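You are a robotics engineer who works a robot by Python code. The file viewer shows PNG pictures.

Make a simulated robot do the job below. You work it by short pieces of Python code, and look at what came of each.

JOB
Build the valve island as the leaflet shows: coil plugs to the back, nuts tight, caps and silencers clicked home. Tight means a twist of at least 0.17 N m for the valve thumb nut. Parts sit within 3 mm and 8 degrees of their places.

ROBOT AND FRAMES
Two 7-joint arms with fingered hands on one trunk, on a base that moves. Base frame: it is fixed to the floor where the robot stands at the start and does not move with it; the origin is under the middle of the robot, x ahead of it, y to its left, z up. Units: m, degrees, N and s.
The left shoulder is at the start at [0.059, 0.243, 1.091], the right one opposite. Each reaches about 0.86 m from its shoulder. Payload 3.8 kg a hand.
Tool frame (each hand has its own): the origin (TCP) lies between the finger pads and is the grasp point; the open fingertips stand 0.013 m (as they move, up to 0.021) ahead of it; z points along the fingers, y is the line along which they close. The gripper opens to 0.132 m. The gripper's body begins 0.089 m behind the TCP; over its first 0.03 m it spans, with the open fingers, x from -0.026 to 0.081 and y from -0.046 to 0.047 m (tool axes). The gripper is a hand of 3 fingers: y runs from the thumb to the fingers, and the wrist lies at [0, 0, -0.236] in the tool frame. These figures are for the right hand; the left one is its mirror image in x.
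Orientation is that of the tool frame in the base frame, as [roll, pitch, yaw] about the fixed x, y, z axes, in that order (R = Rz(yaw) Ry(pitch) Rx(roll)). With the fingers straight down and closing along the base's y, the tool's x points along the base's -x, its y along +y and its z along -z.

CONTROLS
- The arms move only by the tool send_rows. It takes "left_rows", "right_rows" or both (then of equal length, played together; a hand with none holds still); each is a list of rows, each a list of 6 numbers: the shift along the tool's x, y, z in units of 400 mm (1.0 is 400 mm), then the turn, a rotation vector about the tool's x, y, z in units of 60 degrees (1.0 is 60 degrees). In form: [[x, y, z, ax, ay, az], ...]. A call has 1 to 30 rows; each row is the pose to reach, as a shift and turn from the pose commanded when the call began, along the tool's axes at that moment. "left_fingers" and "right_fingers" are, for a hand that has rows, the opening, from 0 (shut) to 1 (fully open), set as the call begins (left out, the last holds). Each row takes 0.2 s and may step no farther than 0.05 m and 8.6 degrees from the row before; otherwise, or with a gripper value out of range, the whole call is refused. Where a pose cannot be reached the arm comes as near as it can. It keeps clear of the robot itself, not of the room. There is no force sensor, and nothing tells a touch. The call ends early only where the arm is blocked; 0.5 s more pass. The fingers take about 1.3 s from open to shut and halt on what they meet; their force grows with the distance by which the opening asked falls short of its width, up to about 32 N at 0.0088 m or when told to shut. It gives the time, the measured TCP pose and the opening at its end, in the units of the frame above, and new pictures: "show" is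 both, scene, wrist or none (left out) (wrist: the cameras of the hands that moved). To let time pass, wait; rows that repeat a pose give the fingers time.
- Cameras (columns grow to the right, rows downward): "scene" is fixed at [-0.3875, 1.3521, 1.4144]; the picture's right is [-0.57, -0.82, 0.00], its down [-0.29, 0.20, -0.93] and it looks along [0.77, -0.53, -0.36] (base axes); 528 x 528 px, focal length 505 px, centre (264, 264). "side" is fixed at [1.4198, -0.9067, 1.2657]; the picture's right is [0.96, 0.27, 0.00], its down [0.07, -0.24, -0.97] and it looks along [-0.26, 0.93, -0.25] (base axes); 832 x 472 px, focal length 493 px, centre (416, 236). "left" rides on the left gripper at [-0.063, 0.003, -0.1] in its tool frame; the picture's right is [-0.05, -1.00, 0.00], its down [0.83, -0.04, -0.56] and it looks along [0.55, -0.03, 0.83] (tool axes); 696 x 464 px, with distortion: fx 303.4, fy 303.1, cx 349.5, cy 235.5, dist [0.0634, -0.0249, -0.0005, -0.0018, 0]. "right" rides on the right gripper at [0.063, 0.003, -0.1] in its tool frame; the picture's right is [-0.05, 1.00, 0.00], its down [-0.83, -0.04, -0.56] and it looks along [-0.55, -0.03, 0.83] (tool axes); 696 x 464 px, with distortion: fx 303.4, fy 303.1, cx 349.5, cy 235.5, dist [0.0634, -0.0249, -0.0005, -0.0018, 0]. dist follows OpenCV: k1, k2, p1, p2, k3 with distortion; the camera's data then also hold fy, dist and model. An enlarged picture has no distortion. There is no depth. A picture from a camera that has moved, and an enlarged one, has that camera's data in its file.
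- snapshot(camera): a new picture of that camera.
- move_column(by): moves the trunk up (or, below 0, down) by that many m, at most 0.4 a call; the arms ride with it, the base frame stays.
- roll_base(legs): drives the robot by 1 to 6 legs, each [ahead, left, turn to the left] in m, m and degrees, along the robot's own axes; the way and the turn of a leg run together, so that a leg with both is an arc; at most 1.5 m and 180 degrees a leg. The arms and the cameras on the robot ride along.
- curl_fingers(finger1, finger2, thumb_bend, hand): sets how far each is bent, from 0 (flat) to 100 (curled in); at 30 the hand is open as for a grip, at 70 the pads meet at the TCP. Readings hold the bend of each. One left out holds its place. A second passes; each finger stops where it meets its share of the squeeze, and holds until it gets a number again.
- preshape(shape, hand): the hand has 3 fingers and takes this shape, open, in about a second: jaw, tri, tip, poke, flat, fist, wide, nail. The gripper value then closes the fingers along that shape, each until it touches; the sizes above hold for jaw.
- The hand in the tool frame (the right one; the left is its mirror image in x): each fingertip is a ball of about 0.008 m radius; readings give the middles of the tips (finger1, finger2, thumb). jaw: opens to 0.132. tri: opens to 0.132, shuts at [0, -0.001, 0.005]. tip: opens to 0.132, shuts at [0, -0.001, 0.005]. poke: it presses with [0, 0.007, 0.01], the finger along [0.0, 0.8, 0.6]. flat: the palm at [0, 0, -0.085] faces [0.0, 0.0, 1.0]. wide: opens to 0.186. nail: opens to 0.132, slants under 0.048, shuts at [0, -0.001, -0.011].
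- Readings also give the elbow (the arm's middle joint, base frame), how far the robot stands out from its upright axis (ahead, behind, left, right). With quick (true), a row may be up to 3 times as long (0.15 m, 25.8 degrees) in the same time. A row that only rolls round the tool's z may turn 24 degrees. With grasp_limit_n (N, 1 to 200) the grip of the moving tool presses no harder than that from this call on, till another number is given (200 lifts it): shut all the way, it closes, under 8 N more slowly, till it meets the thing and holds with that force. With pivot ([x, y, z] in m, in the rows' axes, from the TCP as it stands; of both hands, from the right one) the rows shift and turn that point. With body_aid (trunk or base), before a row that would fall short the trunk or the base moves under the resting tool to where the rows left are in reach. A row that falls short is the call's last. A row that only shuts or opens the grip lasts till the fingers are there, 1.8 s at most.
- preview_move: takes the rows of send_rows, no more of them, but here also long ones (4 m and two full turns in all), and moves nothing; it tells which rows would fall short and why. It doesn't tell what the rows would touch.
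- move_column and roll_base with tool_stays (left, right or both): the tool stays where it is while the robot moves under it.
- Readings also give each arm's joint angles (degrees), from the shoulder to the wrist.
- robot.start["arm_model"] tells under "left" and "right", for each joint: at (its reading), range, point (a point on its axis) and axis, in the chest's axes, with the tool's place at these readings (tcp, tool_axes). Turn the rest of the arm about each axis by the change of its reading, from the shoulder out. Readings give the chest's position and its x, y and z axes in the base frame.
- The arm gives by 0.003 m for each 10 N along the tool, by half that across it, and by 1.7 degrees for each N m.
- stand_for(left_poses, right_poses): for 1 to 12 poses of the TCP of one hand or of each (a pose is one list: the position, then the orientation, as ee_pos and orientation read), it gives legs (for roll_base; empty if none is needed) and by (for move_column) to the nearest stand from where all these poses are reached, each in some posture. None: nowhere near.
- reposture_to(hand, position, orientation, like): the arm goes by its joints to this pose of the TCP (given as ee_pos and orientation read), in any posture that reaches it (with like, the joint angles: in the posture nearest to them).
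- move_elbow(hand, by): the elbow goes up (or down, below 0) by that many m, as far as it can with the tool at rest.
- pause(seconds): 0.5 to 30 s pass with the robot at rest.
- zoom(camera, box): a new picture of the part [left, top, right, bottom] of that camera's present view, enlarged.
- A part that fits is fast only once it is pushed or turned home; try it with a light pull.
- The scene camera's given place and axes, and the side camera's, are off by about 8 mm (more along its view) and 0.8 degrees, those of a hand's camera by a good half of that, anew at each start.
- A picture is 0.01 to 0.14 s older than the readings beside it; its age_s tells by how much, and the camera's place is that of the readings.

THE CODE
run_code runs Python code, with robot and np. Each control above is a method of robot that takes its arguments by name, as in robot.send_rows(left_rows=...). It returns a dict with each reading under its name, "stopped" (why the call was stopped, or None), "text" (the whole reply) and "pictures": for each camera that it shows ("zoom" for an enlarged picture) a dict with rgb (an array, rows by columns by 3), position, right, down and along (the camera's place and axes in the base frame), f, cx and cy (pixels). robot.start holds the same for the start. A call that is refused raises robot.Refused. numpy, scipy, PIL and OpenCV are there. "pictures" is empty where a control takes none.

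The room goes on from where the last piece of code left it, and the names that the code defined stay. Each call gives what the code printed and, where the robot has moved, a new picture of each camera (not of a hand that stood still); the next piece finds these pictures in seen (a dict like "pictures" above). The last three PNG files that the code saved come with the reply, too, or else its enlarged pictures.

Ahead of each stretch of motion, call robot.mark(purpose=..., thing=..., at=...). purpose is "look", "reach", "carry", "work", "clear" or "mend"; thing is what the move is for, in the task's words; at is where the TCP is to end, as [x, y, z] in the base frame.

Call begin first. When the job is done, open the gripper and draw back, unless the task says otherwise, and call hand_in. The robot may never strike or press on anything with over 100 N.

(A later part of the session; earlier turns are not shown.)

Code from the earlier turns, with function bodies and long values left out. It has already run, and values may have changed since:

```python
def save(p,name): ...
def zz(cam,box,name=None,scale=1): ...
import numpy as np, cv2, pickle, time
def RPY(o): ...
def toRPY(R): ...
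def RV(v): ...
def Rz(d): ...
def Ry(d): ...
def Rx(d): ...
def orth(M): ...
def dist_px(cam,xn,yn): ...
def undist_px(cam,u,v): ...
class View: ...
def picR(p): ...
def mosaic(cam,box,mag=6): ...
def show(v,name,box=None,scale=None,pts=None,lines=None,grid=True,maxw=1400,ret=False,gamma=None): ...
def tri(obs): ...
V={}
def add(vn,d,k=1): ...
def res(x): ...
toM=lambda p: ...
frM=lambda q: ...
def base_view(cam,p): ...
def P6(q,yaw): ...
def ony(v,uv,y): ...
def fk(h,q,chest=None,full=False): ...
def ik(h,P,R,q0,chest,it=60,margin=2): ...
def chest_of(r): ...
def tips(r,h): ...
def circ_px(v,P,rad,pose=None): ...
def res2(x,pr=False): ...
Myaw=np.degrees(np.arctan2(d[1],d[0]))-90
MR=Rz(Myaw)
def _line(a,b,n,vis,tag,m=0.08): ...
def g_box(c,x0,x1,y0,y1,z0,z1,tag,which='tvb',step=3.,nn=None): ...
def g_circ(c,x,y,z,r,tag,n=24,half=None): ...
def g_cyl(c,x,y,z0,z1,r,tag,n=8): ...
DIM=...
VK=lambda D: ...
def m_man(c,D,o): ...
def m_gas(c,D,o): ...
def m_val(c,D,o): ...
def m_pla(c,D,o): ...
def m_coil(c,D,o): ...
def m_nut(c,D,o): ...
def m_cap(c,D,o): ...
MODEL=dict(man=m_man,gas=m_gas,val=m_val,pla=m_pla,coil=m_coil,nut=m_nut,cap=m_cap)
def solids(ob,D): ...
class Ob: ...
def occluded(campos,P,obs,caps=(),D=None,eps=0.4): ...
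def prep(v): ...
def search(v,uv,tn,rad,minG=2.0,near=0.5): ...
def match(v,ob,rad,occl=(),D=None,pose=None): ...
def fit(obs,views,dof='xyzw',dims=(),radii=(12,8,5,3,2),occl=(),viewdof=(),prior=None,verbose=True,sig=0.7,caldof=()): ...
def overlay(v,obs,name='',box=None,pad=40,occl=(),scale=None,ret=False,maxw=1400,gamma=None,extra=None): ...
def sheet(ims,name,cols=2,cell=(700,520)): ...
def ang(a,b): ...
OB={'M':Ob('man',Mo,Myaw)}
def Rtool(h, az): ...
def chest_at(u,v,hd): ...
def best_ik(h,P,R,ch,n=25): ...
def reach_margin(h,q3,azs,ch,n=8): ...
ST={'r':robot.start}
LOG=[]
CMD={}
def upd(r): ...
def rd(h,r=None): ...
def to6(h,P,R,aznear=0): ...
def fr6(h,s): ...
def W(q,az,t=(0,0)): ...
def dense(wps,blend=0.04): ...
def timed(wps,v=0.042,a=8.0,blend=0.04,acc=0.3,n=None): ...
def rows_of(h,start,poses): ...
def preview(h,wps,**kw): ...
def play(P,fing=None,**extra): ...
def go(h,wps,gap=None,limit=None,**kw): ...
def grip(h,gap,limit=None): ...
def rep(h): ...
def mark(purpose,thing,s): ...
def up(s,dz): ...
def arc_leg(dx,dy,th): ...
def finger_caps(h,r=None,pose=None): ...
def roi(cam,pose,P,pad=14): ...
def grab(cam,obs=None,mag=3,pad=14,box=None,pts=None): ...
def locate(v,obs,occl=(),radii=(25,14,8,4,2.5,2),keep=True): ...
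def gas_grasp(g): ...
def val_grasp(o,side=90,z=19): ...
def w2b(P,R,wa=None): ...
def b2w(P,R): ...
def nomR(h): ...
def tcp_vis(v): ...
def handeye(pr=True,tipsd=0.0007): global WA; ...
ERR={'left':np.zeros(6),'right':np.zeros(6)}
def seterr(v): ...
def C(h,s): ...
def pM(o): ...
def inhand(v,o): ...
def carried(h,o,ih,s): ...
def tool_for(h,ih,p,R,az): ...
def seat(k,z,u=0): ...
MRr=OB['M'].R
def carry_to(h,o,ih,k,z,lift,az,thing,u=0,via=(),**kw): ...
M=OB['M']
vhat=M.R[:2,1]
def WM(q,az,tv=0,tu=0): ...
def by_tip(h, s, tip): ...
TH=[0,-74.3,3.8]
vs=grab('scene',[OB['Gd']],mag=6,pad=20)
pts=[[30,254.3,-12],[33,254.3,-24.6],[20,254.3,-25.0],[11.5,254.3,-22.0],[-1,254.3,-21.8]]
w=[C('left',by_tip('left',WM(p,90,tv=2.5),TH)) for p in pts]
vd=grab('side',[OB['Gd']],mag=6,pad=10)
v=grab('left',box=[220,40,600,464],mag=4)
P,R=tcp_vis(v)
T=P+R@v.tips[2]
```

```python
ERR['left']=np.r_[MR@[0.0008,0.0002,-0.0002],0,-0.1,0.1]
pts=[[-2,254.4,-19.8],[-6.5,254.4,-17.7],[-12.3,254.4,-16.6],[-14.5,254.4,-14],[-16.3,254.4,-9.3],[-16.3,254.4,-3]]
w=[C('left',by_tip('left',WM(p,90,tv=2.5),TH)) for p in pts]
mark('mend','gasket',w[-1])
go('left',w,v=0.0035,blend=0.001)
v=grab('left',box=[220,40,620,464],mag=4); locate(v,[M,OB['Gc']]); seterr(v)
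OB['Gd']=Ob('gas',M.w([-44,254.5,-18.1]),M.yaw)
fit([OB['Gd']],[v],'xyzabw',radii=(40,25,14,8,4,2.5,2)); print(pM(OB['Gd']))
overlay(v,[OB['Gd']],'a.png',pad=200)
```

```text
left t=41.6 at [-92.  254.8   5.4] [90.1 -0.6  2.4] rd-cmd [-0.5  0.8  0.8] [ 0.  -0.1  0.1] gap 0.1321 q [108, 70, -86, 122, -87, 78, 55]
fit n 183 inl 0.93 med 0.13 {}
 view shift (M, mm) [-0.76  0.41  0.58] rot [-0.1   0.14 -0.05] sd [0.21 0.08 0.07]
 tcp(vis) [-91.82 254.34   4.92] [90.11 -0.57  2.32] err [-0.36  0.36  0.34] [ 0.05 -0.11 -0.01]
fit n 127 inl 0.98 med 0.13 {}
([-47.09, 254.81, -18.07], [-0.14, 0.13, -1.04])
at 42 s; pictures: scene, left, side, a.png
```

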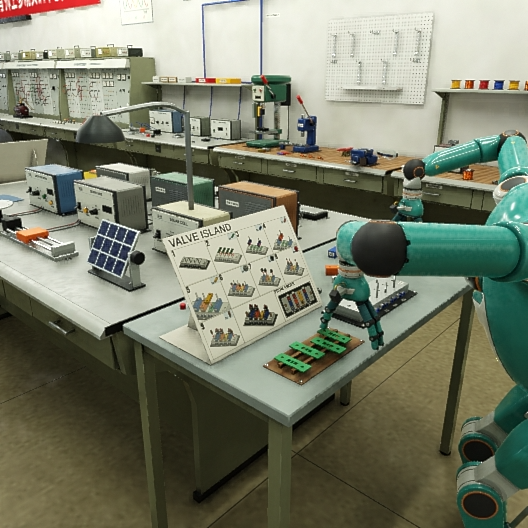

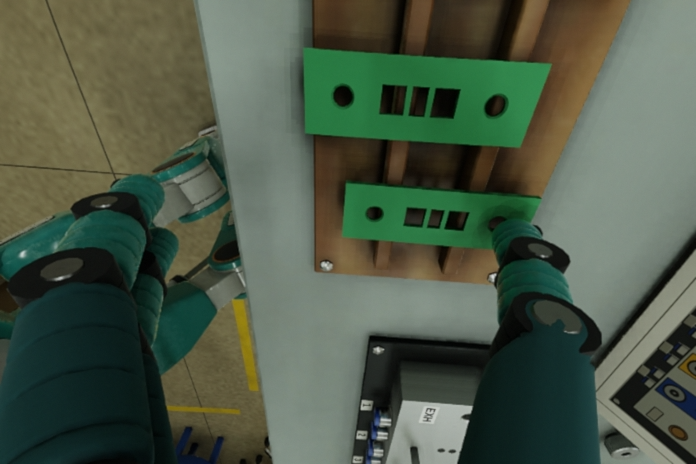

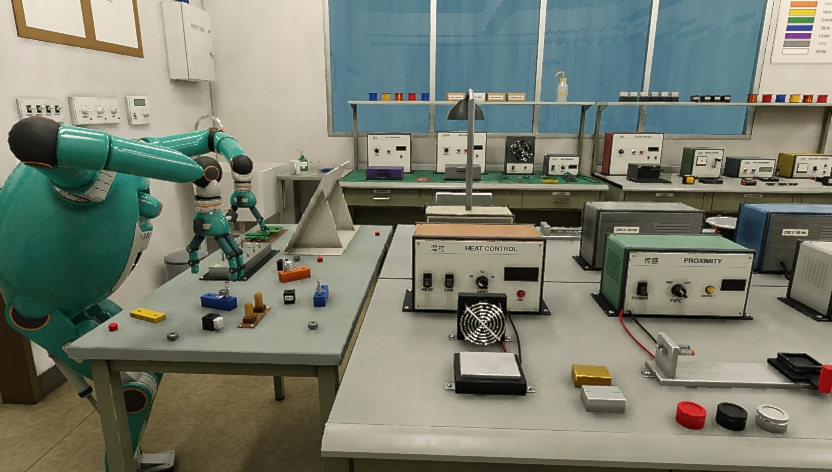

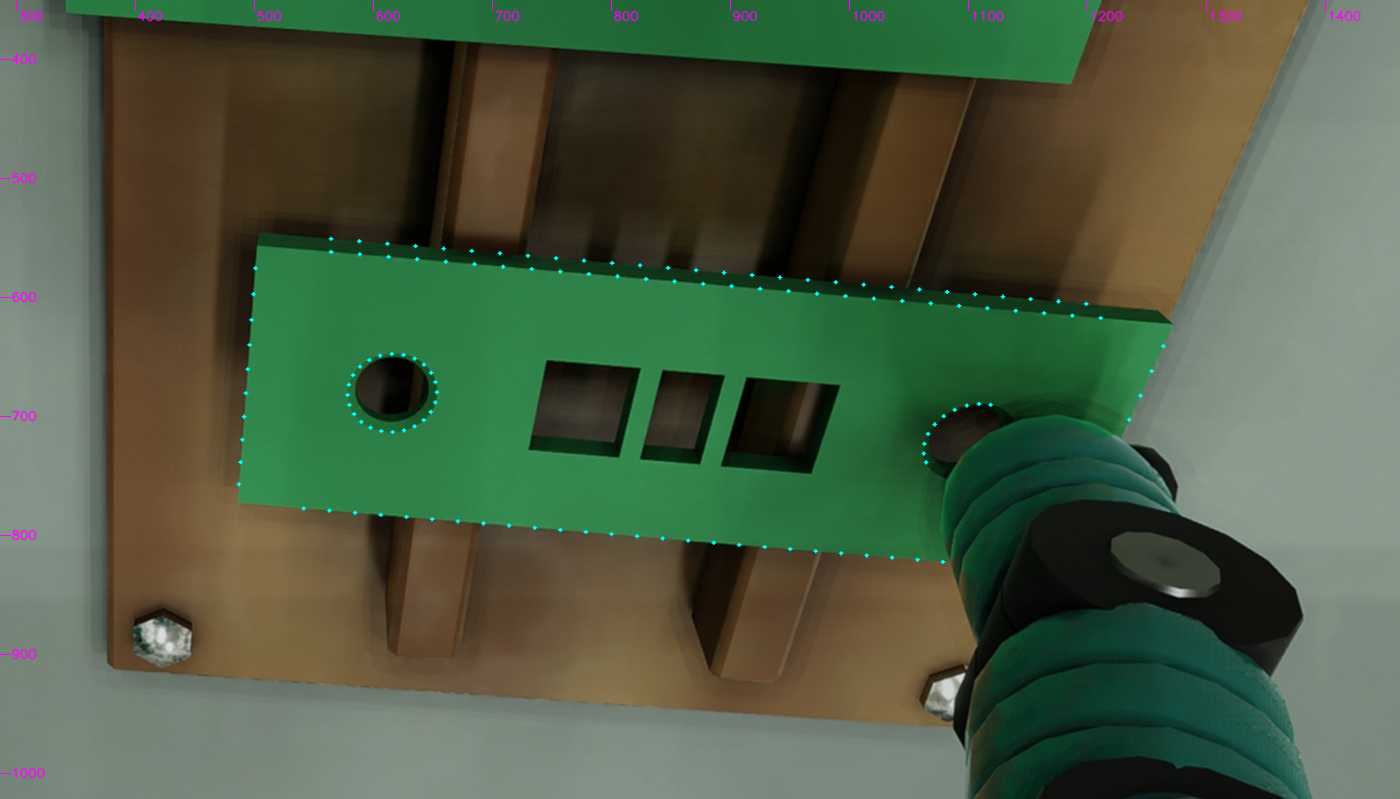

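```python
def gas_grasp(g): return np.r_[g.w([0,0,1.5+3.9]),g.yaw-Myaw+90,0.7*vhat]
OB['Gd'].R=Rz(OB['Gd'].yaw)
ERR['left']=np.r_[MR@[0.0002,0.0002,0.0002],0,-0.1,0.1]
g=gas_grasp(OB['Gd']); mark('mend','gasket',g)
go('left',[C('left',up(g,0.014)),C('left',g)],v=0.015,blend=0.01)
grip('left',0.074,limit=4); print(ST['r']['left_fingertips'])
v=grab('left',box=[130,35,520,464],mag=4); locate(v,[M,OB['Gc']],occl=[OB['Gd']]); seterr(v)
fit([OB['Gd']],[v],'xyzabw',radii=(40,25,14,8,4,2.5,2)); print(pM(OB['Gd'])); ih=inhand(v,OB['Gd']); print(ih[0]*1000,toRPY(ih[1]))
P,R=tcp_vis(v); print('tips in gasket',[np.round(OB['Gd'].l(P+R@t),1) for t in v.tips])
overlay(v,[OB['Gd']],'a.png',pad=300,extra=[circ_px(v,P+R@t,0.008) for t in v.tips])
```

```text
left t=43.5 at [-47.6 255.6 -12.1] [89.1 -0.2  0.7] rd-cmd [-0.   1.1  0.4] [ 0.1 -0.2  0.1] gap 0.1321 q [106, 65, -86, 113, -89, 76, 51]
left t=45.2 at [-47.6 255.6 -11.9] [89.1 -0.2  0.6] rd-cmd [-0.   1.1  0.6] [ 0.1 -0.2 -0. ] gap 0.0775 q [106, 65, -86, 113, -89, 76, 51]
[[-0.0114, 0.045, 0.0054], [0.0113, 0.0442, 0.0051], [0.0005, -0.0528, 0.0042]]
fit n 193 inl 0.87 med 0.33 {}
 view shift (M, mm) [ 0.44 -1.28 -0.09] rot [-0.07  0.17 -0.01] sd [0.13 0.08 0.06]
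 tcp(vis) [-47.53 254.34 -12.2 ] [89.15 -0.31  0.69] err [ 0.07 -0.1   0.32] [ 0.12 -0.25  0.11]
fit n 76 inl 0.91 med 0.10 {}
([-45.05, 258.2, -13.38], [3.67, 0.49, 0.16])
[-3.7307 -2.1252  0.7947] [-176.1816    0.2531  -91.0848]
tips in gasket [array([-47. ,   8.2,  -5. ]), array([-46.6, -14.4,  -3.1]), array([50.6, -5.4, -3.3])]
at 45 s; pictures: scene, left, side, a.png
```

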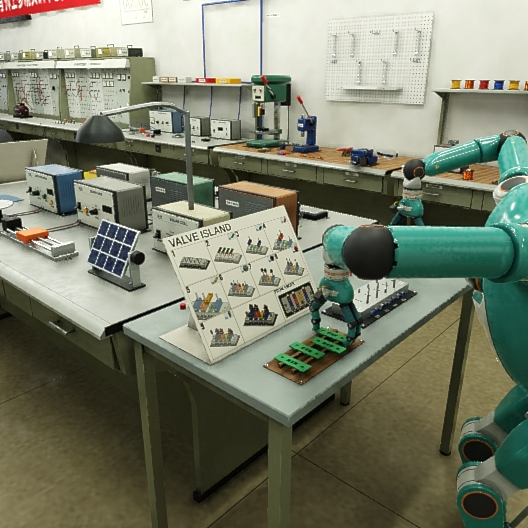

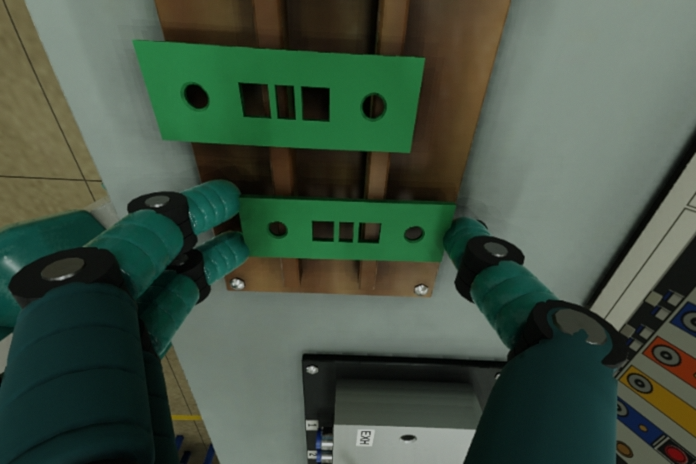

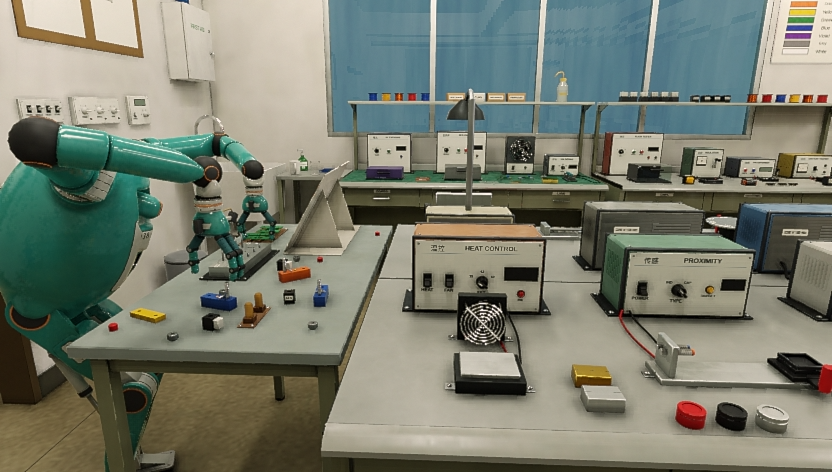

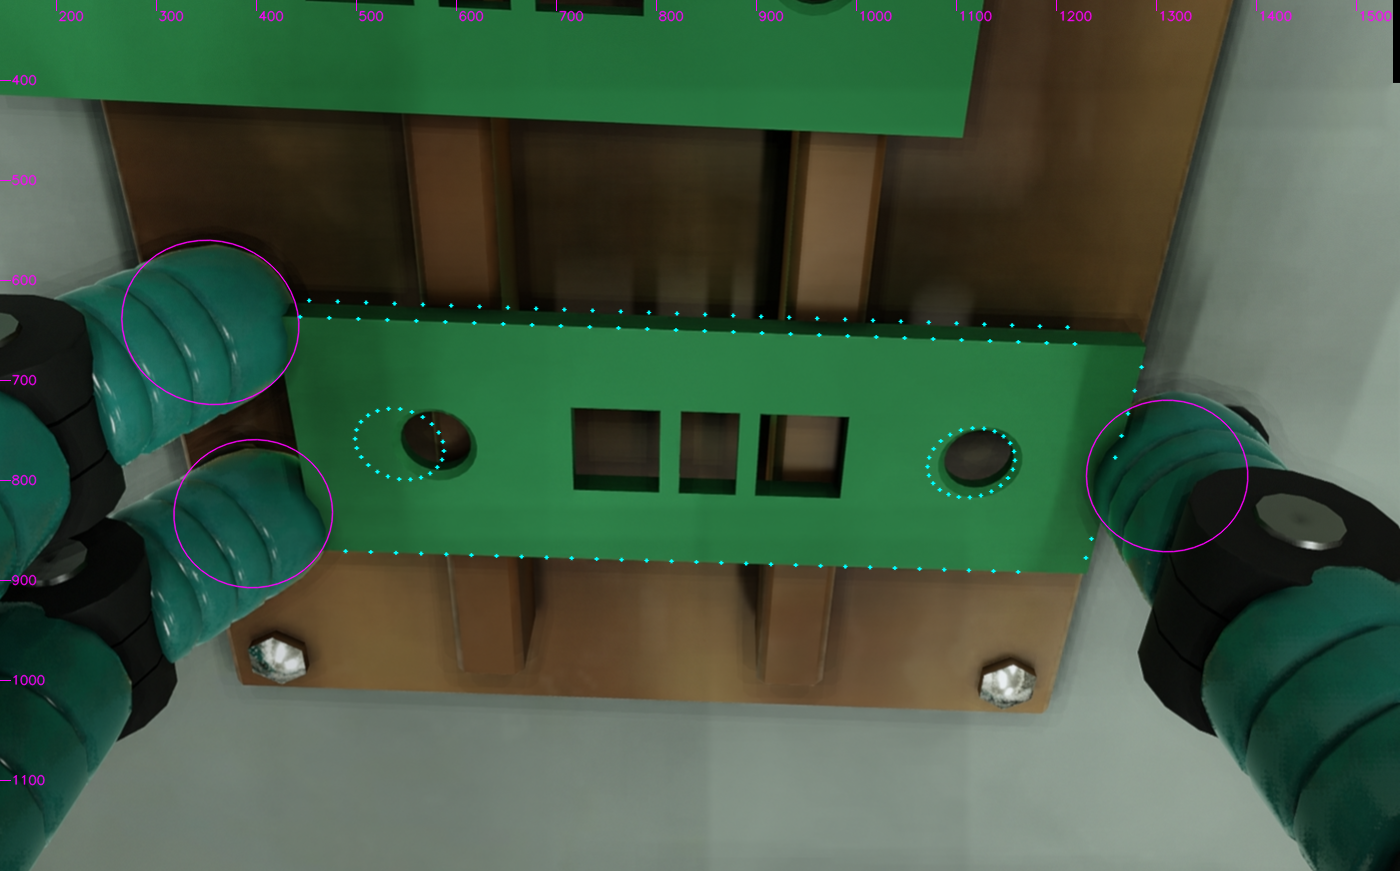

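```python
lib=r'''
DIM.update(gw0=3,gw1=5,gw2=14,gwy=5)
def m_gas(c,D,o):
    out=g_box(c,-D['gL']/2,D['gL']/2,-D['gW']/2,D['gW']/2,0,D['gT'],'g','tb',nn=(28,10,2))
    for s in(1,-1): out+=g_circ(c,s*D['hp']/2,0,D['gT'],D['ghr'],'gh')
    for a,b in((-D['gw2'],-D['gw1']),(-D['gw0'],D['gw0']),(D['gw1'],D['gw2'])):
        out+=g_box(c,a,b,-D['gwy'],D['gwy'],0,D['gT'],'gw','t',nn=(4,5,2))
    return out
MODEL['gas']=m_gas
def fit_multi(o,views,dof,offs,radii=(14,8,4,2.5,2),occl=()):
    best=None
    for d in offs:
        c=o.copy(); c.p=c.p+c.R@np.array(d)/1000; f=fit([c],views,dof,radii=radii,occl=occl,verbose=False)
        if f is None: continue
        sc=np.sum(np.abs(f['e'])<1.0)
        if best is None or sc>best[0]: best=(sc,c,f)
    o.p,o.R=best[1].p,best[1].R; f=best[2]; print('fit n',f['n'],'inl %.2f med %.2f'%(f['inl'],f['med'])); return f
def held(v,o,dof='xyzabw',offs=((0,0,0),),occl=(),radii=(14,8,4,2.5,2)):
    fit_multi(o,[v],dof,offs,radii,occl); ih=inhand(v,o); P,R=tcp_vis(v)
    print(' part',pM(o),'in hand',np.round(ih[0]*1000,2),np.round(toRPY(ih[1]),2)); print(' tips in part',[np.round(o.l(P+R@t),1).tolist() for t in v.tips]); return ih
'''
open('lib8.py','w').write(lib); exec(lib)
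fit([OB['Gc']],[V['l2'],v],'',dims=['gw0','gw1','gw2','gwy'],radii=(10,6,3,2))
OB['Gd']=Ob('gas',M.w([-43,254.8,-18.1]),M.yaw)
ih=held(v,OB['Gd'])
overlay(v,[OB['Gd']],'a.png',pad=300,extra=[circ_px(v,P+R@t,0.008) for t in v.tips])
```

```text
fit n 410 inl 0.94 med 0.39 {'gw0': np.float64(2.97), 'gw1': np.float64(5.02), 'gw2': np.float64(13.97), 'gwy': np.float64(4.97)}
fit n 187 inl 0.97 med 0.18
 part ([-42.88, 255.15, -18.04], [-0.1, 0.57, 0.12]) in hand [-0.72 -4.4   5.44] [-179.96    0.17  -91.04]
 tips in part [[-49.2, 11.6, 0.2], [-48.8, -11.1, 0.5], [48.4, -2.1, 1.1]]
at 45 s; pictures: a.png
```

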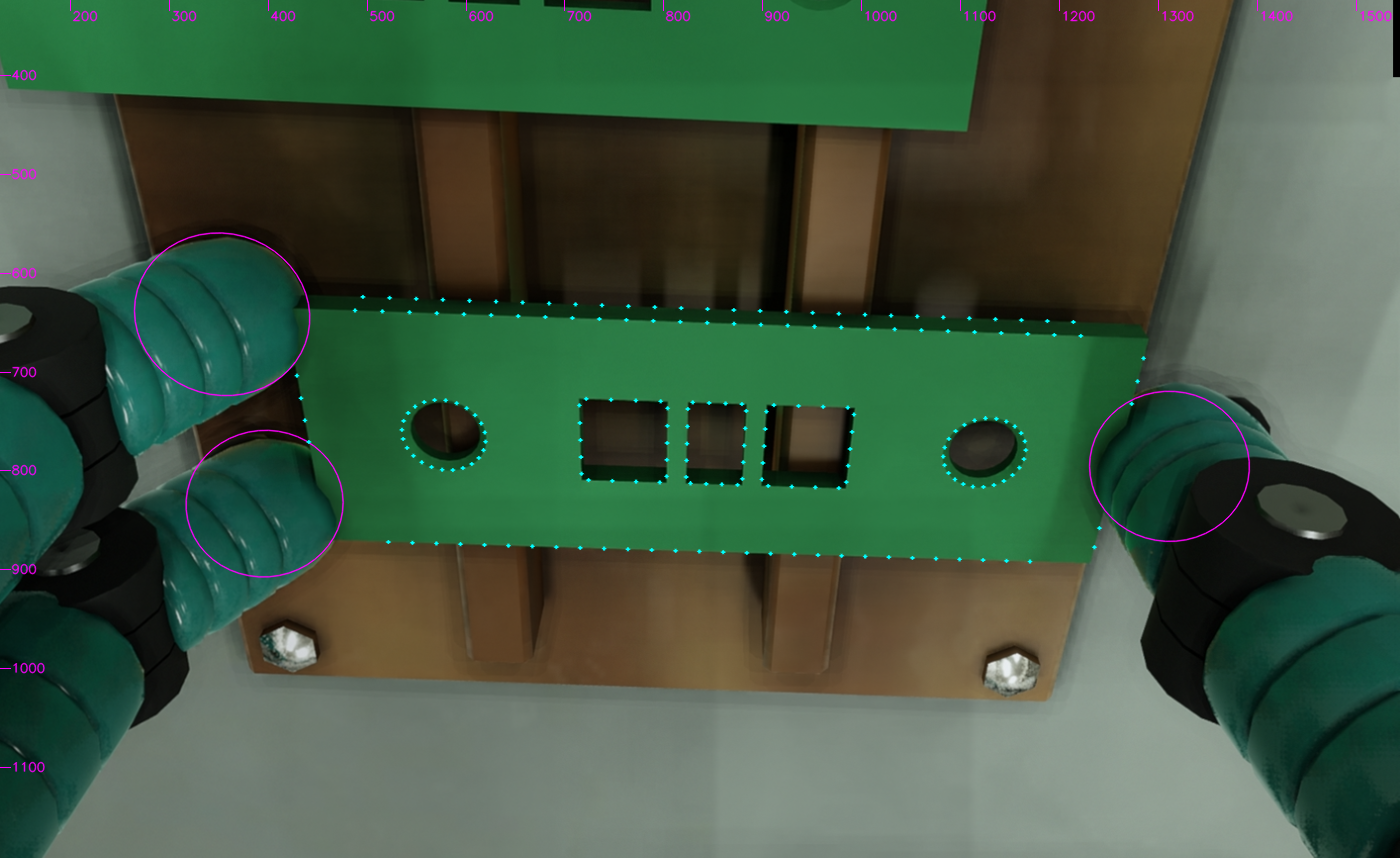

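```python
mark('carry','gasket',up(CMD['left'],0.008))
go('left',[up(CMD['left'],0.008)],v=0.008); print(ST['r']['left_fingertips'])
v=grab('left',box=[130,35,520,464],mag=3); locate(v,[M,OB['Gc']],occl=[OB['Gd']]); s=seterr(v)
carried('left',OB['Gd'],ih,s); ih=held(v,OB['Gd']); print(ST['r']['time_s'])
```

```text
left t=46.3 at [-47.2 254.7  -5.5] [89.1 -0.2  0.6] rd-cmd [ 0.4  0.2 -1. ] [ 0.1 -0.2 -0. ] gap 0.0769 q [107, 65, -86, 114, -88, 77, 50]
[[-0.0114, 0.045, 0.0054], [0.0113, 0.0442, 0.0051], [0.0005, -0.0528, 0.0042]]
fit n 298 inl 0.98 med 0.18 {}
 view shift (M, mm) [ 0.69 -0.96 -0.97] rot [-0.16  0.09  0.06] sd [0.12 0.07 0.06]
 tcp(vis) [-47.38 254.35  -5.22] [89.14 -0.26  0.65] err [ 0.22 -0.1  -0.69] [ 0.11 -0.21  0.07]
fit n 191 inl 0.98 med 0.15
 part ([-43.04, 255.17, -10.98], [0.12, 0.39, 0.03]) in hand [-0.74 -4.09  5.37] [-179.77    0.3   -90.96]
 tips in part [[-48.9, 11.5, 0.2], [-48.5, -11.2, 0.6], [48.7, -2.1, 0.9]]
46.3
at 46 s; pictures: scene, left, side, 274_zoom.png, 275_zoom.png, 276_zoom.png
```

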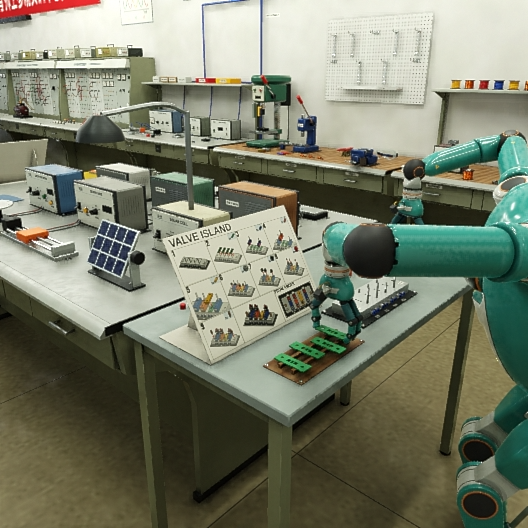

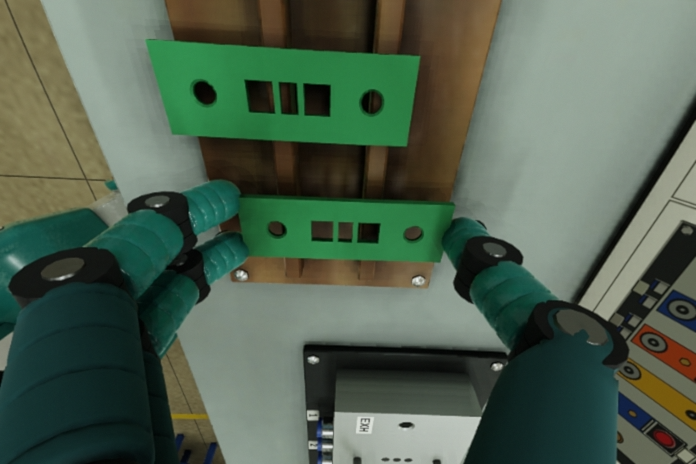

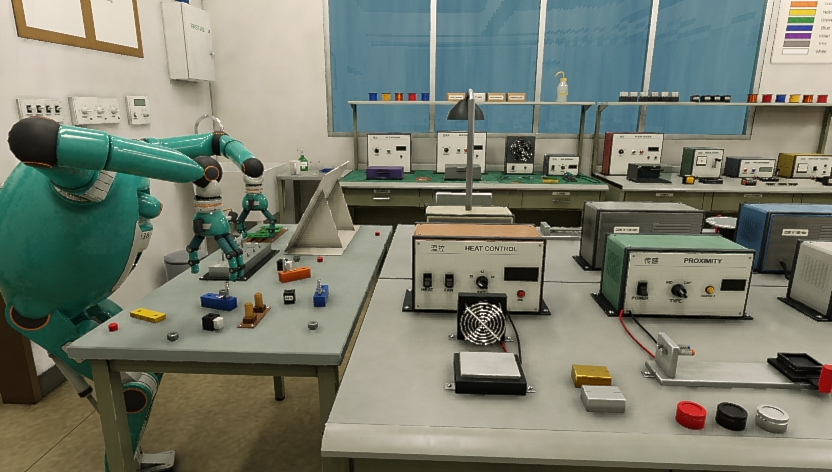

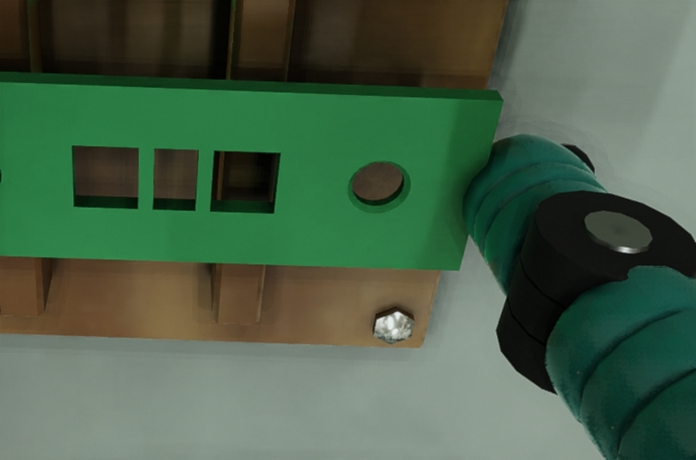

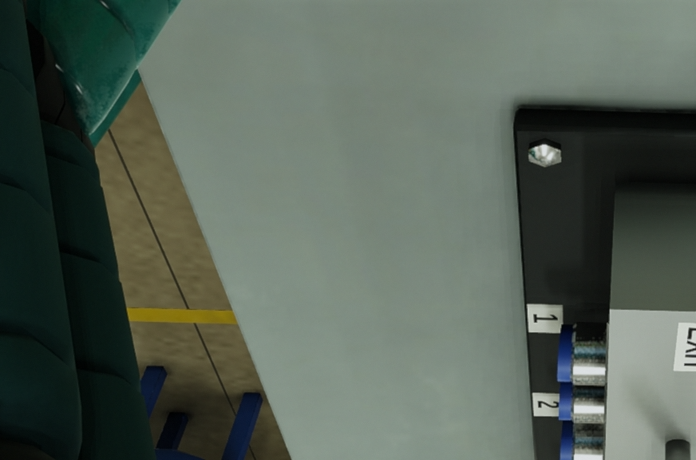

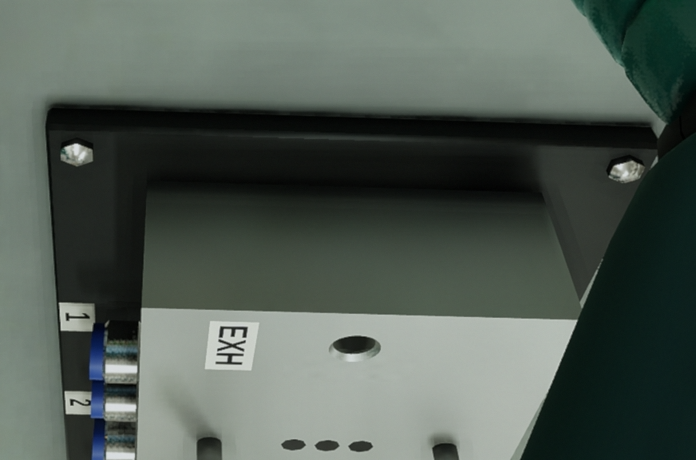

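```python
def carry_to(h,o,ih,k,z,lift,az,u=0,via=()):
    tg=C(h,tool_for(h,ih,seat(k,z,u),MRr,az))
    a=CMD[h].copy(); a[2]=tg[2]+lift; b=up(tg,lift)
    return [a]+list(via)+[b,tg]
def check(h,o,ih,box=[200,0,520,330],mag=4,name='a.png',ref=None,occl=(),dof='xyzabw'):
    v=grab(h,box=box,mag=mag); carried(h,o,ih,CMD[h]+ERR[h])
    locate(v,[M]+list(ref or []),occl=[o]+list(occl),radii=(14,8,4,2.5,2)); s=seterr(v); carried(h,o,ih,s); ih2=held(v,o,dof,occl=list(occl)+list(ref or []))
    overlay(v,[o,M]+list(ref or []),name,box=[0,0,9999,9999],scale=0.7,occl=occl); return v,ih2
ERR['left']=np.r_[MR@[-0.0008,0,0.0003],0,-0.1,0]
w=carry_to('left',OB['Gd'],ih,3,50,0.012,90)
mark('carry','gasket',w[-1]); go('left',w,blend=[0.045,0.012],v=[0.03,0.04,0.015])
v,ih=check('left',OB['Gd'],ih)
print('holes',M.l(OB['Gd'].w([-28,0,0])),M.l(OB['Gd'].w([28,0,0])))
```

```text
left t=49.6 at [ -1.8 -73.6  55.9] [89.1 -0.4  0.4] rd-cmd [ 1.4 -0.8  0.5] [-0.  -0.2  0.2] gap 0.0769 q [124, 14, -81, 83, -80, 83, 74]
fit n 243 inl 1.00 med 0.28 {}
 view shift (M, mm) [0.28 0.37 0.2 ] rot [-0.18  0.04  0.03] sd [0.1  0.06 0.05]
 tcp(vis) [ -2.62 -72.49  56.11] [89.22 -0.44  0.39] err [0.58 0.27 0.67] [ 0.12 -0.25  0.15]
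fit n 191 inl 0.96 med 0.27
 part ([1.41, -71.75, 50.29], [0.23, 0.03, 0.19]) in hand [-0.72 -4.14  5.44] [-179.43    0.46  -91.03]
 tips in part [[-48.9, 11.6, 0.3], [-48.5, -11.1, 0.8], [48.6, -2.1, 0.9]]
holes [-26.5937 -71.8413  50.2984] [ 29.406  -71.6581  50.2734]
at 50 s; pictures: scene, left, side, a.png
```

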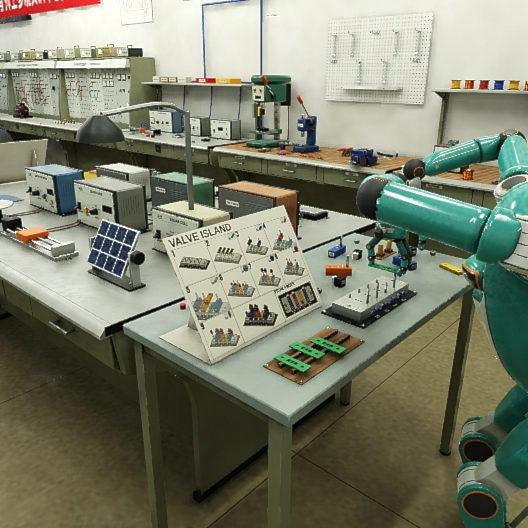

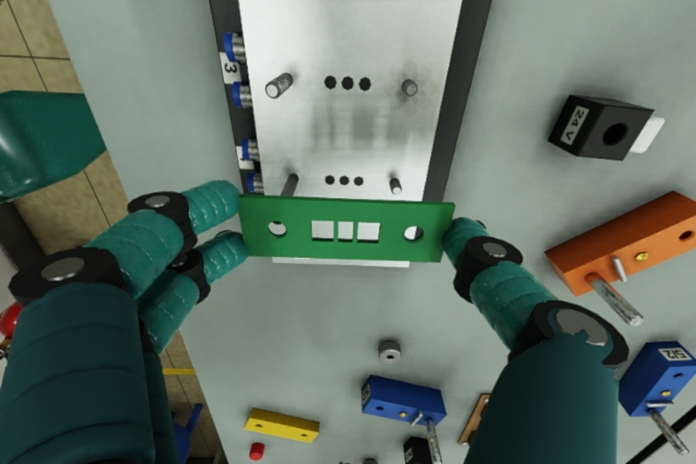

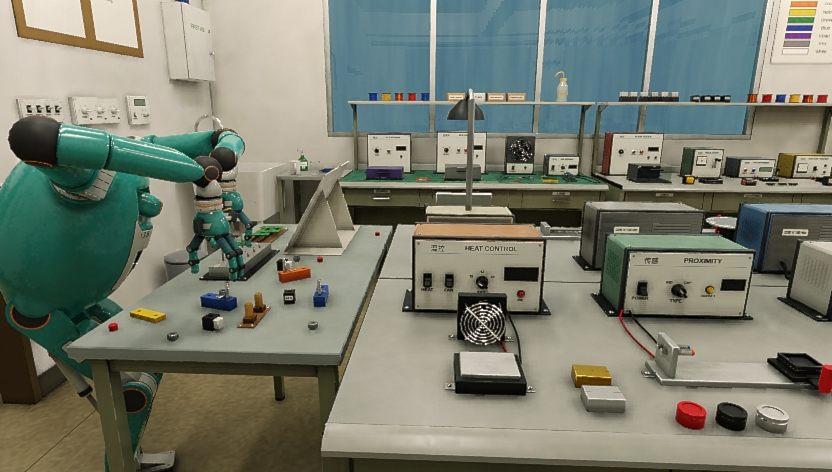

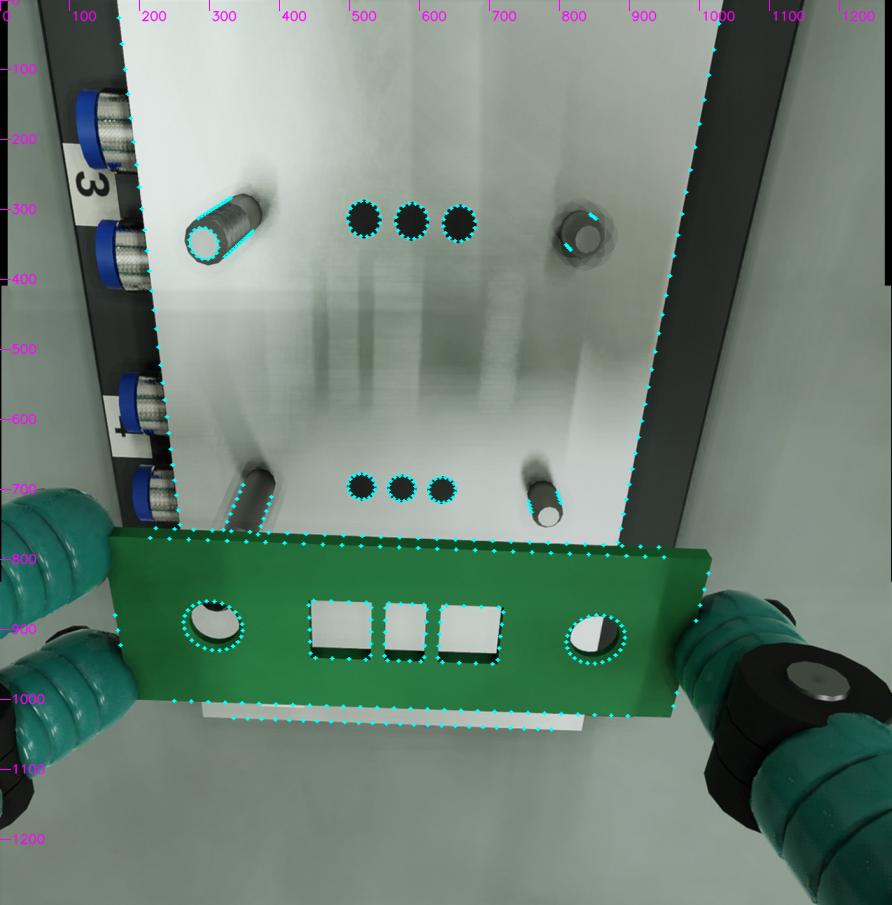

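```python
def aim(h,ih,k,z,az,u=0,dv=0):
    return C(h,tool_for(h,ih,seat(k,z,u)+MRr[:,1]*dv/1000,MRr,az))
w=[aim('left',ih,3,48.5,90),aim('left',ih,3,42,90),aim('left',ih,3,13,90)]
mark('carry','gasket',w[-1]); go('left',w,blend=0.001,v=[0.002,0.004,0.01])
v,ih=check('left',OB['Gd'],ih)
print('holes',M.l(OB['Gd'].w([-28,0,0])),M.l(OB['Gd'].w([28,0,0])))
```

```text
left t=51.8 at [ -5.  -74.   18.6] [89.2 -0.4  0.4] rd-cmd [-0.4 -1.   0.5] [0.3 0.  0.3] gap 0.0765 q [121, 13, -84, 83, -84, 80, 74]
fit n 220 inl 0.95 med 0.34 {}
 view shift (M, mm) [-0.07 -0.29  0.48] rot [-0.05  0.03  0.01] sd [0.05 0.03 0.03]
 tcp(vis) [ -5.06 -72.76  18.66] [89.22 -0.43  0.4 ] err [-0.45  0.22  0.51] [ 0.31 -0.02  0.23]
fit n 191 inl 0.97 med 0.22
 part ([-0.81, -71.93, 12.96], [0.3, 0.02, 0.16]) in hand [-0.8  -4.35  5.32] [-179.37    0.46  -91.  ]
 tips in part [[-49.3, 11.3, -1.2], [-48.8, -11.2, 0.7], [48.4, -2.1, 0.7]]
holes [-28.8135 -72.0121  12.9743] [ 27.1862 -71.8575  12.9507]
at 52 s; pictures: scene, left, side, a.png
```

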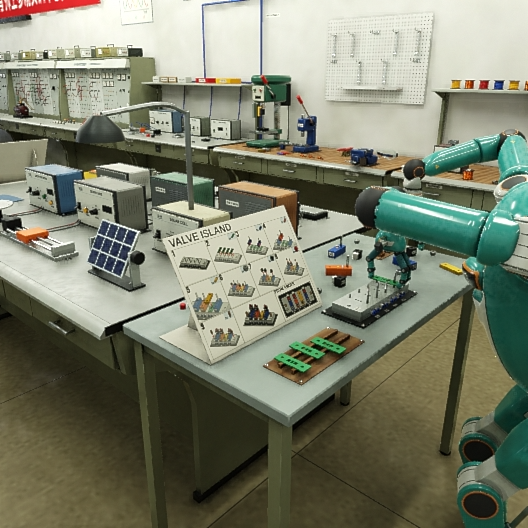

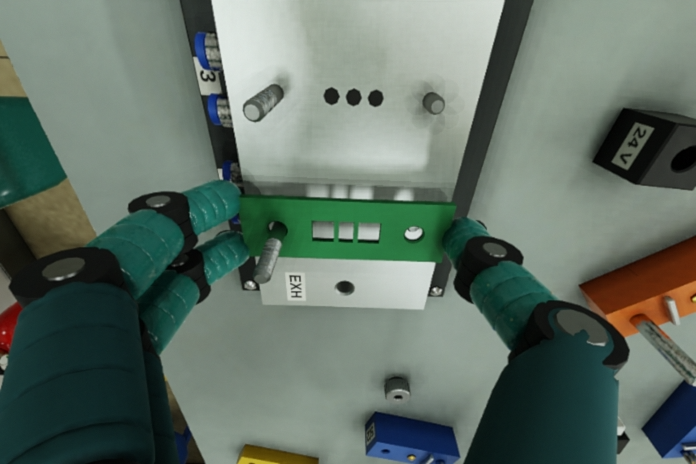

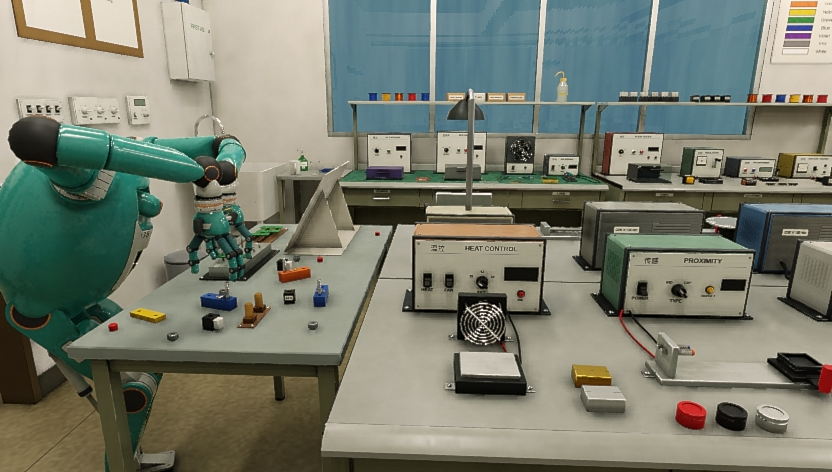

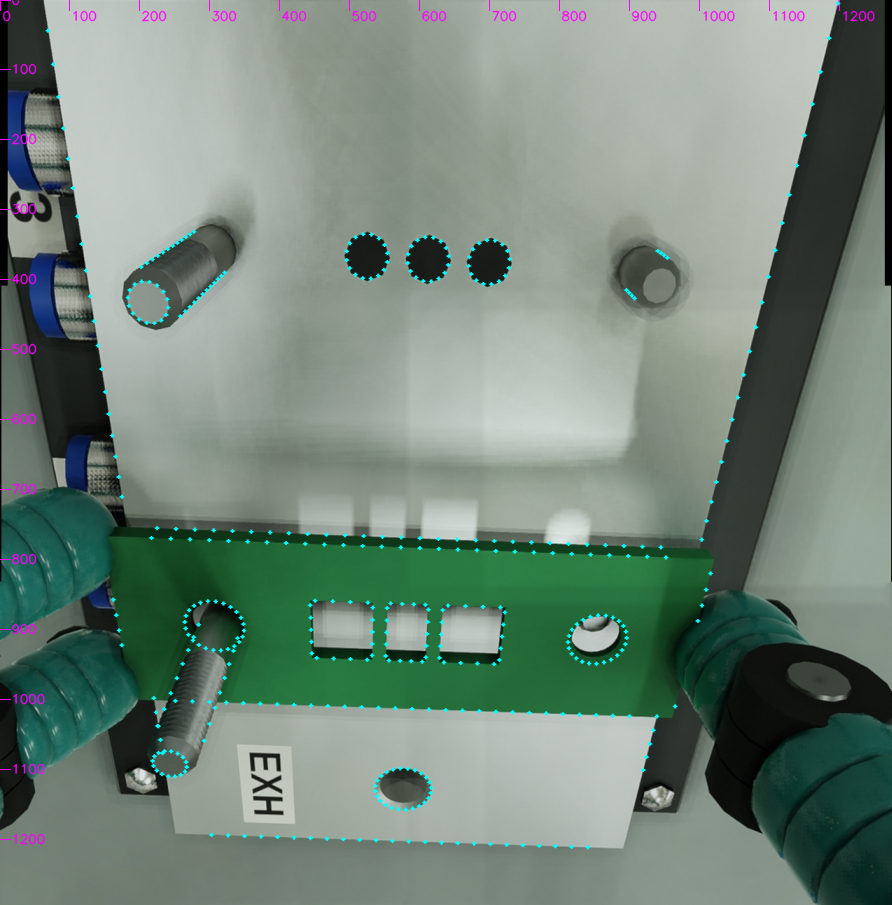

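```python
w=[aim('left',ih,3,6.8,90,u=-0.15)]
mark('carry','gasket',w[-1]); go('left',w,v=0.003)
mark('clear','gasket',w[-1]); grip('left',0.098)
def seated(h,o,k,z,box=[200,0,520,330],ref=None,name='a.png',dof='xyzabw',u=0,occl=()):
    v=grab(h,box=box,mag=4); o.p=seat(k,z,u); o.R=MRr.copy()
    locate(v,[M]+list(ref or []),occl=[o]+list(occl),radii=(14,8,4,2.5,2)); seterr(v); fit_multi(o,[v],dof,[(0,0,0),(0,0,4)],occl=list(occl)+list(ref or [])); print('seated',pM(o))
    overlay(v,[o,M]+list(ref or []),name,box=[0,0,9999,9999],scale=0.6,occl=occl); return v
v=seated('left',OB['Gd'],3,0)
```

```text
left t=53.4 at [ -4.9 -72.6   9.8] [88.6 -0.8 -0.1] rd-cmd [-0.9  0.4 -2.2] [-0.2 -0.1 -0.1] gap 0.0765 q [120, 13, -84, 84, -84, 80, 74]
left t=54.7 at [ -5.  -72.5   9.8] [88.5 -0.7 -0. ] rd-cmd [-1.   0.5 -2.2] [-0.3 -0.  -0.1] gap 0.0974 q [120, 13, -84, 84, -84, 80, 74]
fit n 255 inl 0.92 med 0.35 {}
 view shift (M, mm) [ 0.48 -0.41  0.01] rot [-0.11  0.01  0.07] sd [0.04 0.03 0.02]
 tcp(vis) [ -4.26 -73.32  11.63] [88.69 -0.74 -0.  ] err [-0.3  -0.32 -0.35] [-0.06 -0.03 -0.08]
fit n 194 inl 0.99 med 0.14
seated ([-0.13, -72.18, -0.19], [0.06, -0.02, -0.45])
at 55 s; pictures: scene, left, side, a.png
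```

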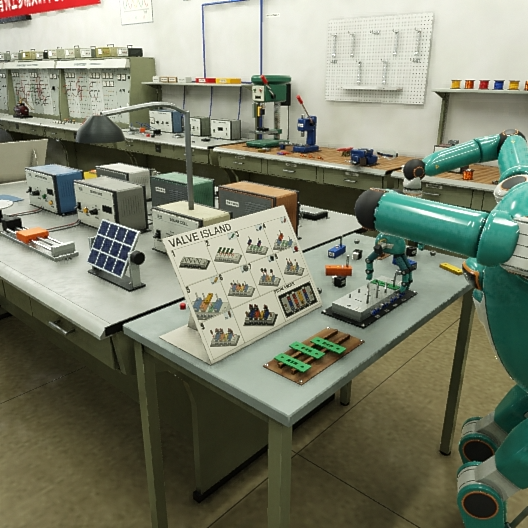

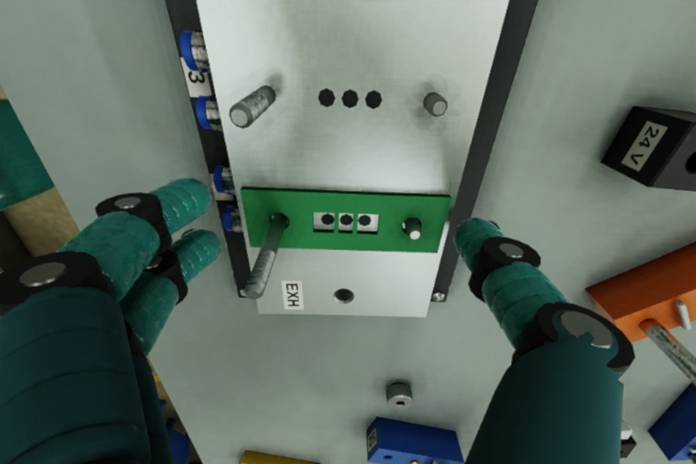

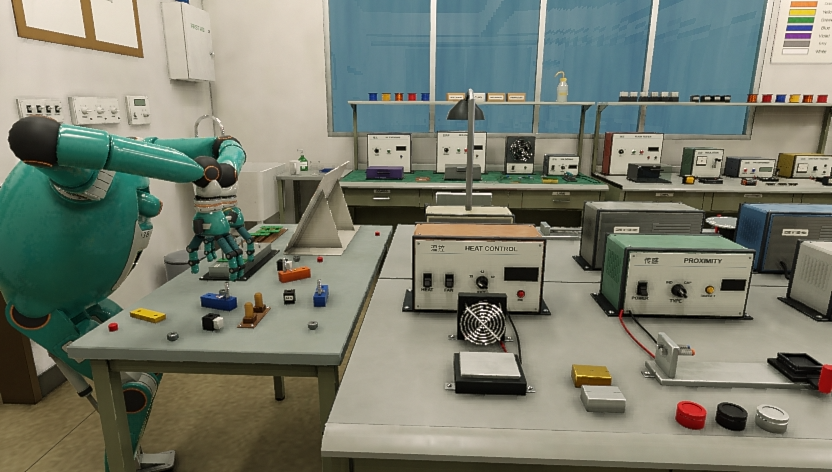

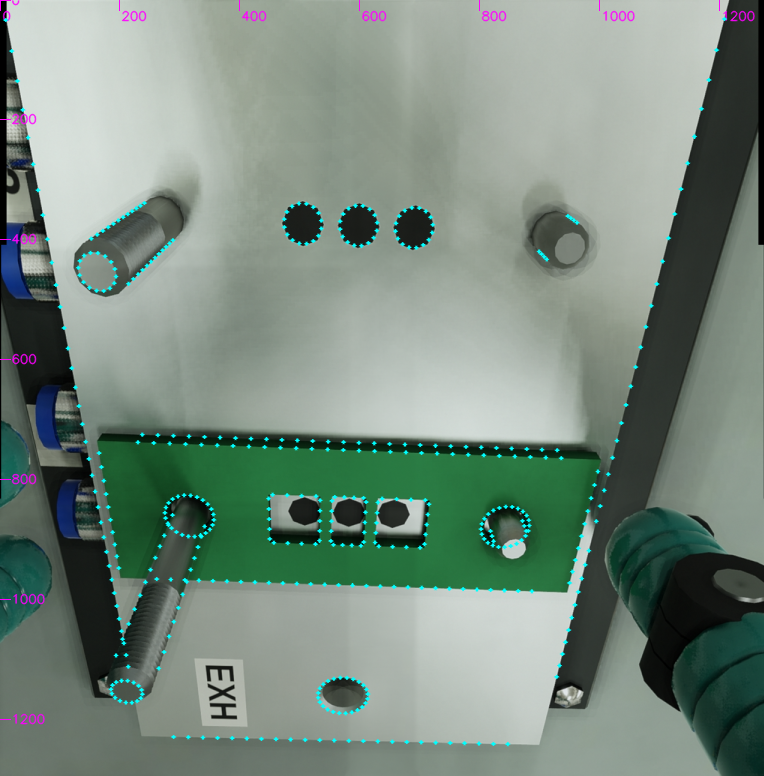

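```python
M.o={'covered':[3],'z0':{3:3}}
def pick_gasket(n,refs):
    g=gas_grasp(OB[n]); g[2]+=0.0004
    ERR['left']=np.r_[MR@[0.0002,0.0,0.0002],0,-0.1,0.1]
    a=up(CMD['left'],0.05); b=C('left',g); b2=b.copy(); b2[2]=a[2]-0.015
    mark('reach','gasket',g); go('left',[a,b2,b],gap=0.100,blend=[0.04,0.035],v=[0.03,0.042,0.02])
    v=grab('left',box=[130,35,520,464],mag=3); locate(v,refs+[OB[n]],radii=(20,10,5,3,2)); s=seterr(v)
    d=(s[:3]-g[:3])@MR*1000; print('off',d)
    if abs(d[2])>0.9 or abs(d[1])>1.3: go('left',[C('left',g)],v=0.004)
    grip('left',0.074,limit=4)
    v=grab('left',box=[130,35,520,464],mag=3); locate(v,refs,occl=[OB[n]],radii=(20,10,5,3,2)); seterr(v)
    ih=held(v,OB[n],offs=[(4,0,0),(2,0,0)]); overlay(v,[OB[n]]+refs,'a.png',box=[0,0,9999,9999],scale=0.6)
    P,R=tcp_vis(v); zs=np.array([OB[n].l(P+R@t)[2] for t in v.tips])
    return ih,bool(zs.max()<3.2 and zs.min()>-1.2)
def hover_gasket(n,ih,k,refs):
    ERR['left']=np.r_[MR@[0.0002,0,0.0003],0,-0.15,0.1]
    top=46 if k!=2 else 32
    w=carry_to('left',OB[n],ih,k,top+4,(58-top)/1000,90)
    mark('carry','gasket',w[-1]); go('left',w,blend=[0.045,0.014],v=[0.025,0.04,0.015])
    v,ih=check('left',OB[n],ih,ref=refs,name='b.png'); print('holes',M.l(OB[n].w([-28,0,0])),M.l(OB[n].w([28,0,0]))); return ih
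ih,ok=pick_gasket('Gc',[M,OB['Gb']]); print(ok)
if ok: ih=hover_gasket('Gc',ih,2,[OB['Gd']])
```

```text
left t=58.3 at [-65.8 304.  -11.6] [90.  -0.1  0.5] rd-cmd [-1.4  1.1  0.6] [-0.  -0.1 -0.1] gap 0.0993 q [104, 73, -86, 115, -89, 75, 45]
fit n 396 inl 0.98 med 0.21 {}
 view shift (M, mm) [-0.89  0.06  0.04] rot [-0.11 -0.04  0.19] sd [0.09 0.08 0.05]
 tcp(vis) [-65.26 302.79 -11.49] [90.2  -0.16  0.44] err [-0.88 -0.03  0.71] [ 0.17 -0.1  -0.15]
off [-1.0836 -0.0299  0.5101]
left t=59.4 at [-65.7 303.8 -11.3] [90.  -0.1  0.5] rd-cmd [-1.3  1.   0.9] [-0.  -0.1 -0.1] gap 0.0803 q [104, 73, -86, 115, -89, 75, 45]
fit n 195 inl 1.00 med 0.15 {}
 view shift (M, mm) [-0.89 -1.19 -0.2 ] rot [ 0.54 -0.03  0.17] sd [0.2  0.4  0.09]
 tcp(vis) [-65.11 302.67 -12.28] [90.18  0.47  0.54] err [-0.73 -0.15 -0.07] [ 0.15  0.53 -0.04]
fit n 192 inl 0.97 med 0.13
 part ([-61.94, 302.63, -18.64], [0.65, -0.05, -1.27]) in hand [ 0.3  -2.85  6.  ] [-179.93    0.48  -88.62]
 tips in part [[-48.6, 10.2, 1.3], [-49.6, -12.6, 0.0], [49.1, 1.7, 1.2]]
True
left t=63.1 at [ -3.1 -23.2  41.3] [91.5 -0.   0.5] rd-cmd [-0.1  0.7 -0.7] [0.  0.  0.2] gap 0.0793 q [122, 22, -83, 90, -82, 82, 75]
fit n 438 inl 0.96 med 0.31 {}
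 view shift (M, mm) [-0.63 -0.04 -0.16] rot [-0.07 -0.    0.01] sd [0.05 0.04 0.03]
 tcp(vis) [ -2.64 -24.68  41.58] [91.6  -0.06  0.46] err [ 0.35 -0.8  -0.48] [ 0.16 -0.03  0.1 ]
fit n 179 inl 0.98 med 0.27
 part ([-0.61, -24.84, 35.28], [0.19, -0.36, 0.22]) in hand [ 0.34 -2.09  5.95] [-179.86    0.82  -88.69]
 tips in part [[-47.8, 10.4, 1.5], [-48.8, -12.5, 0.3], [49.1, 1.1, 1.8]]
holes [-28.6087 -24.9526  35.1036] [ 27.3898 -24.7347  35.4547]
at 63 s; pictures: scene, left, side, a.png, b.png
```

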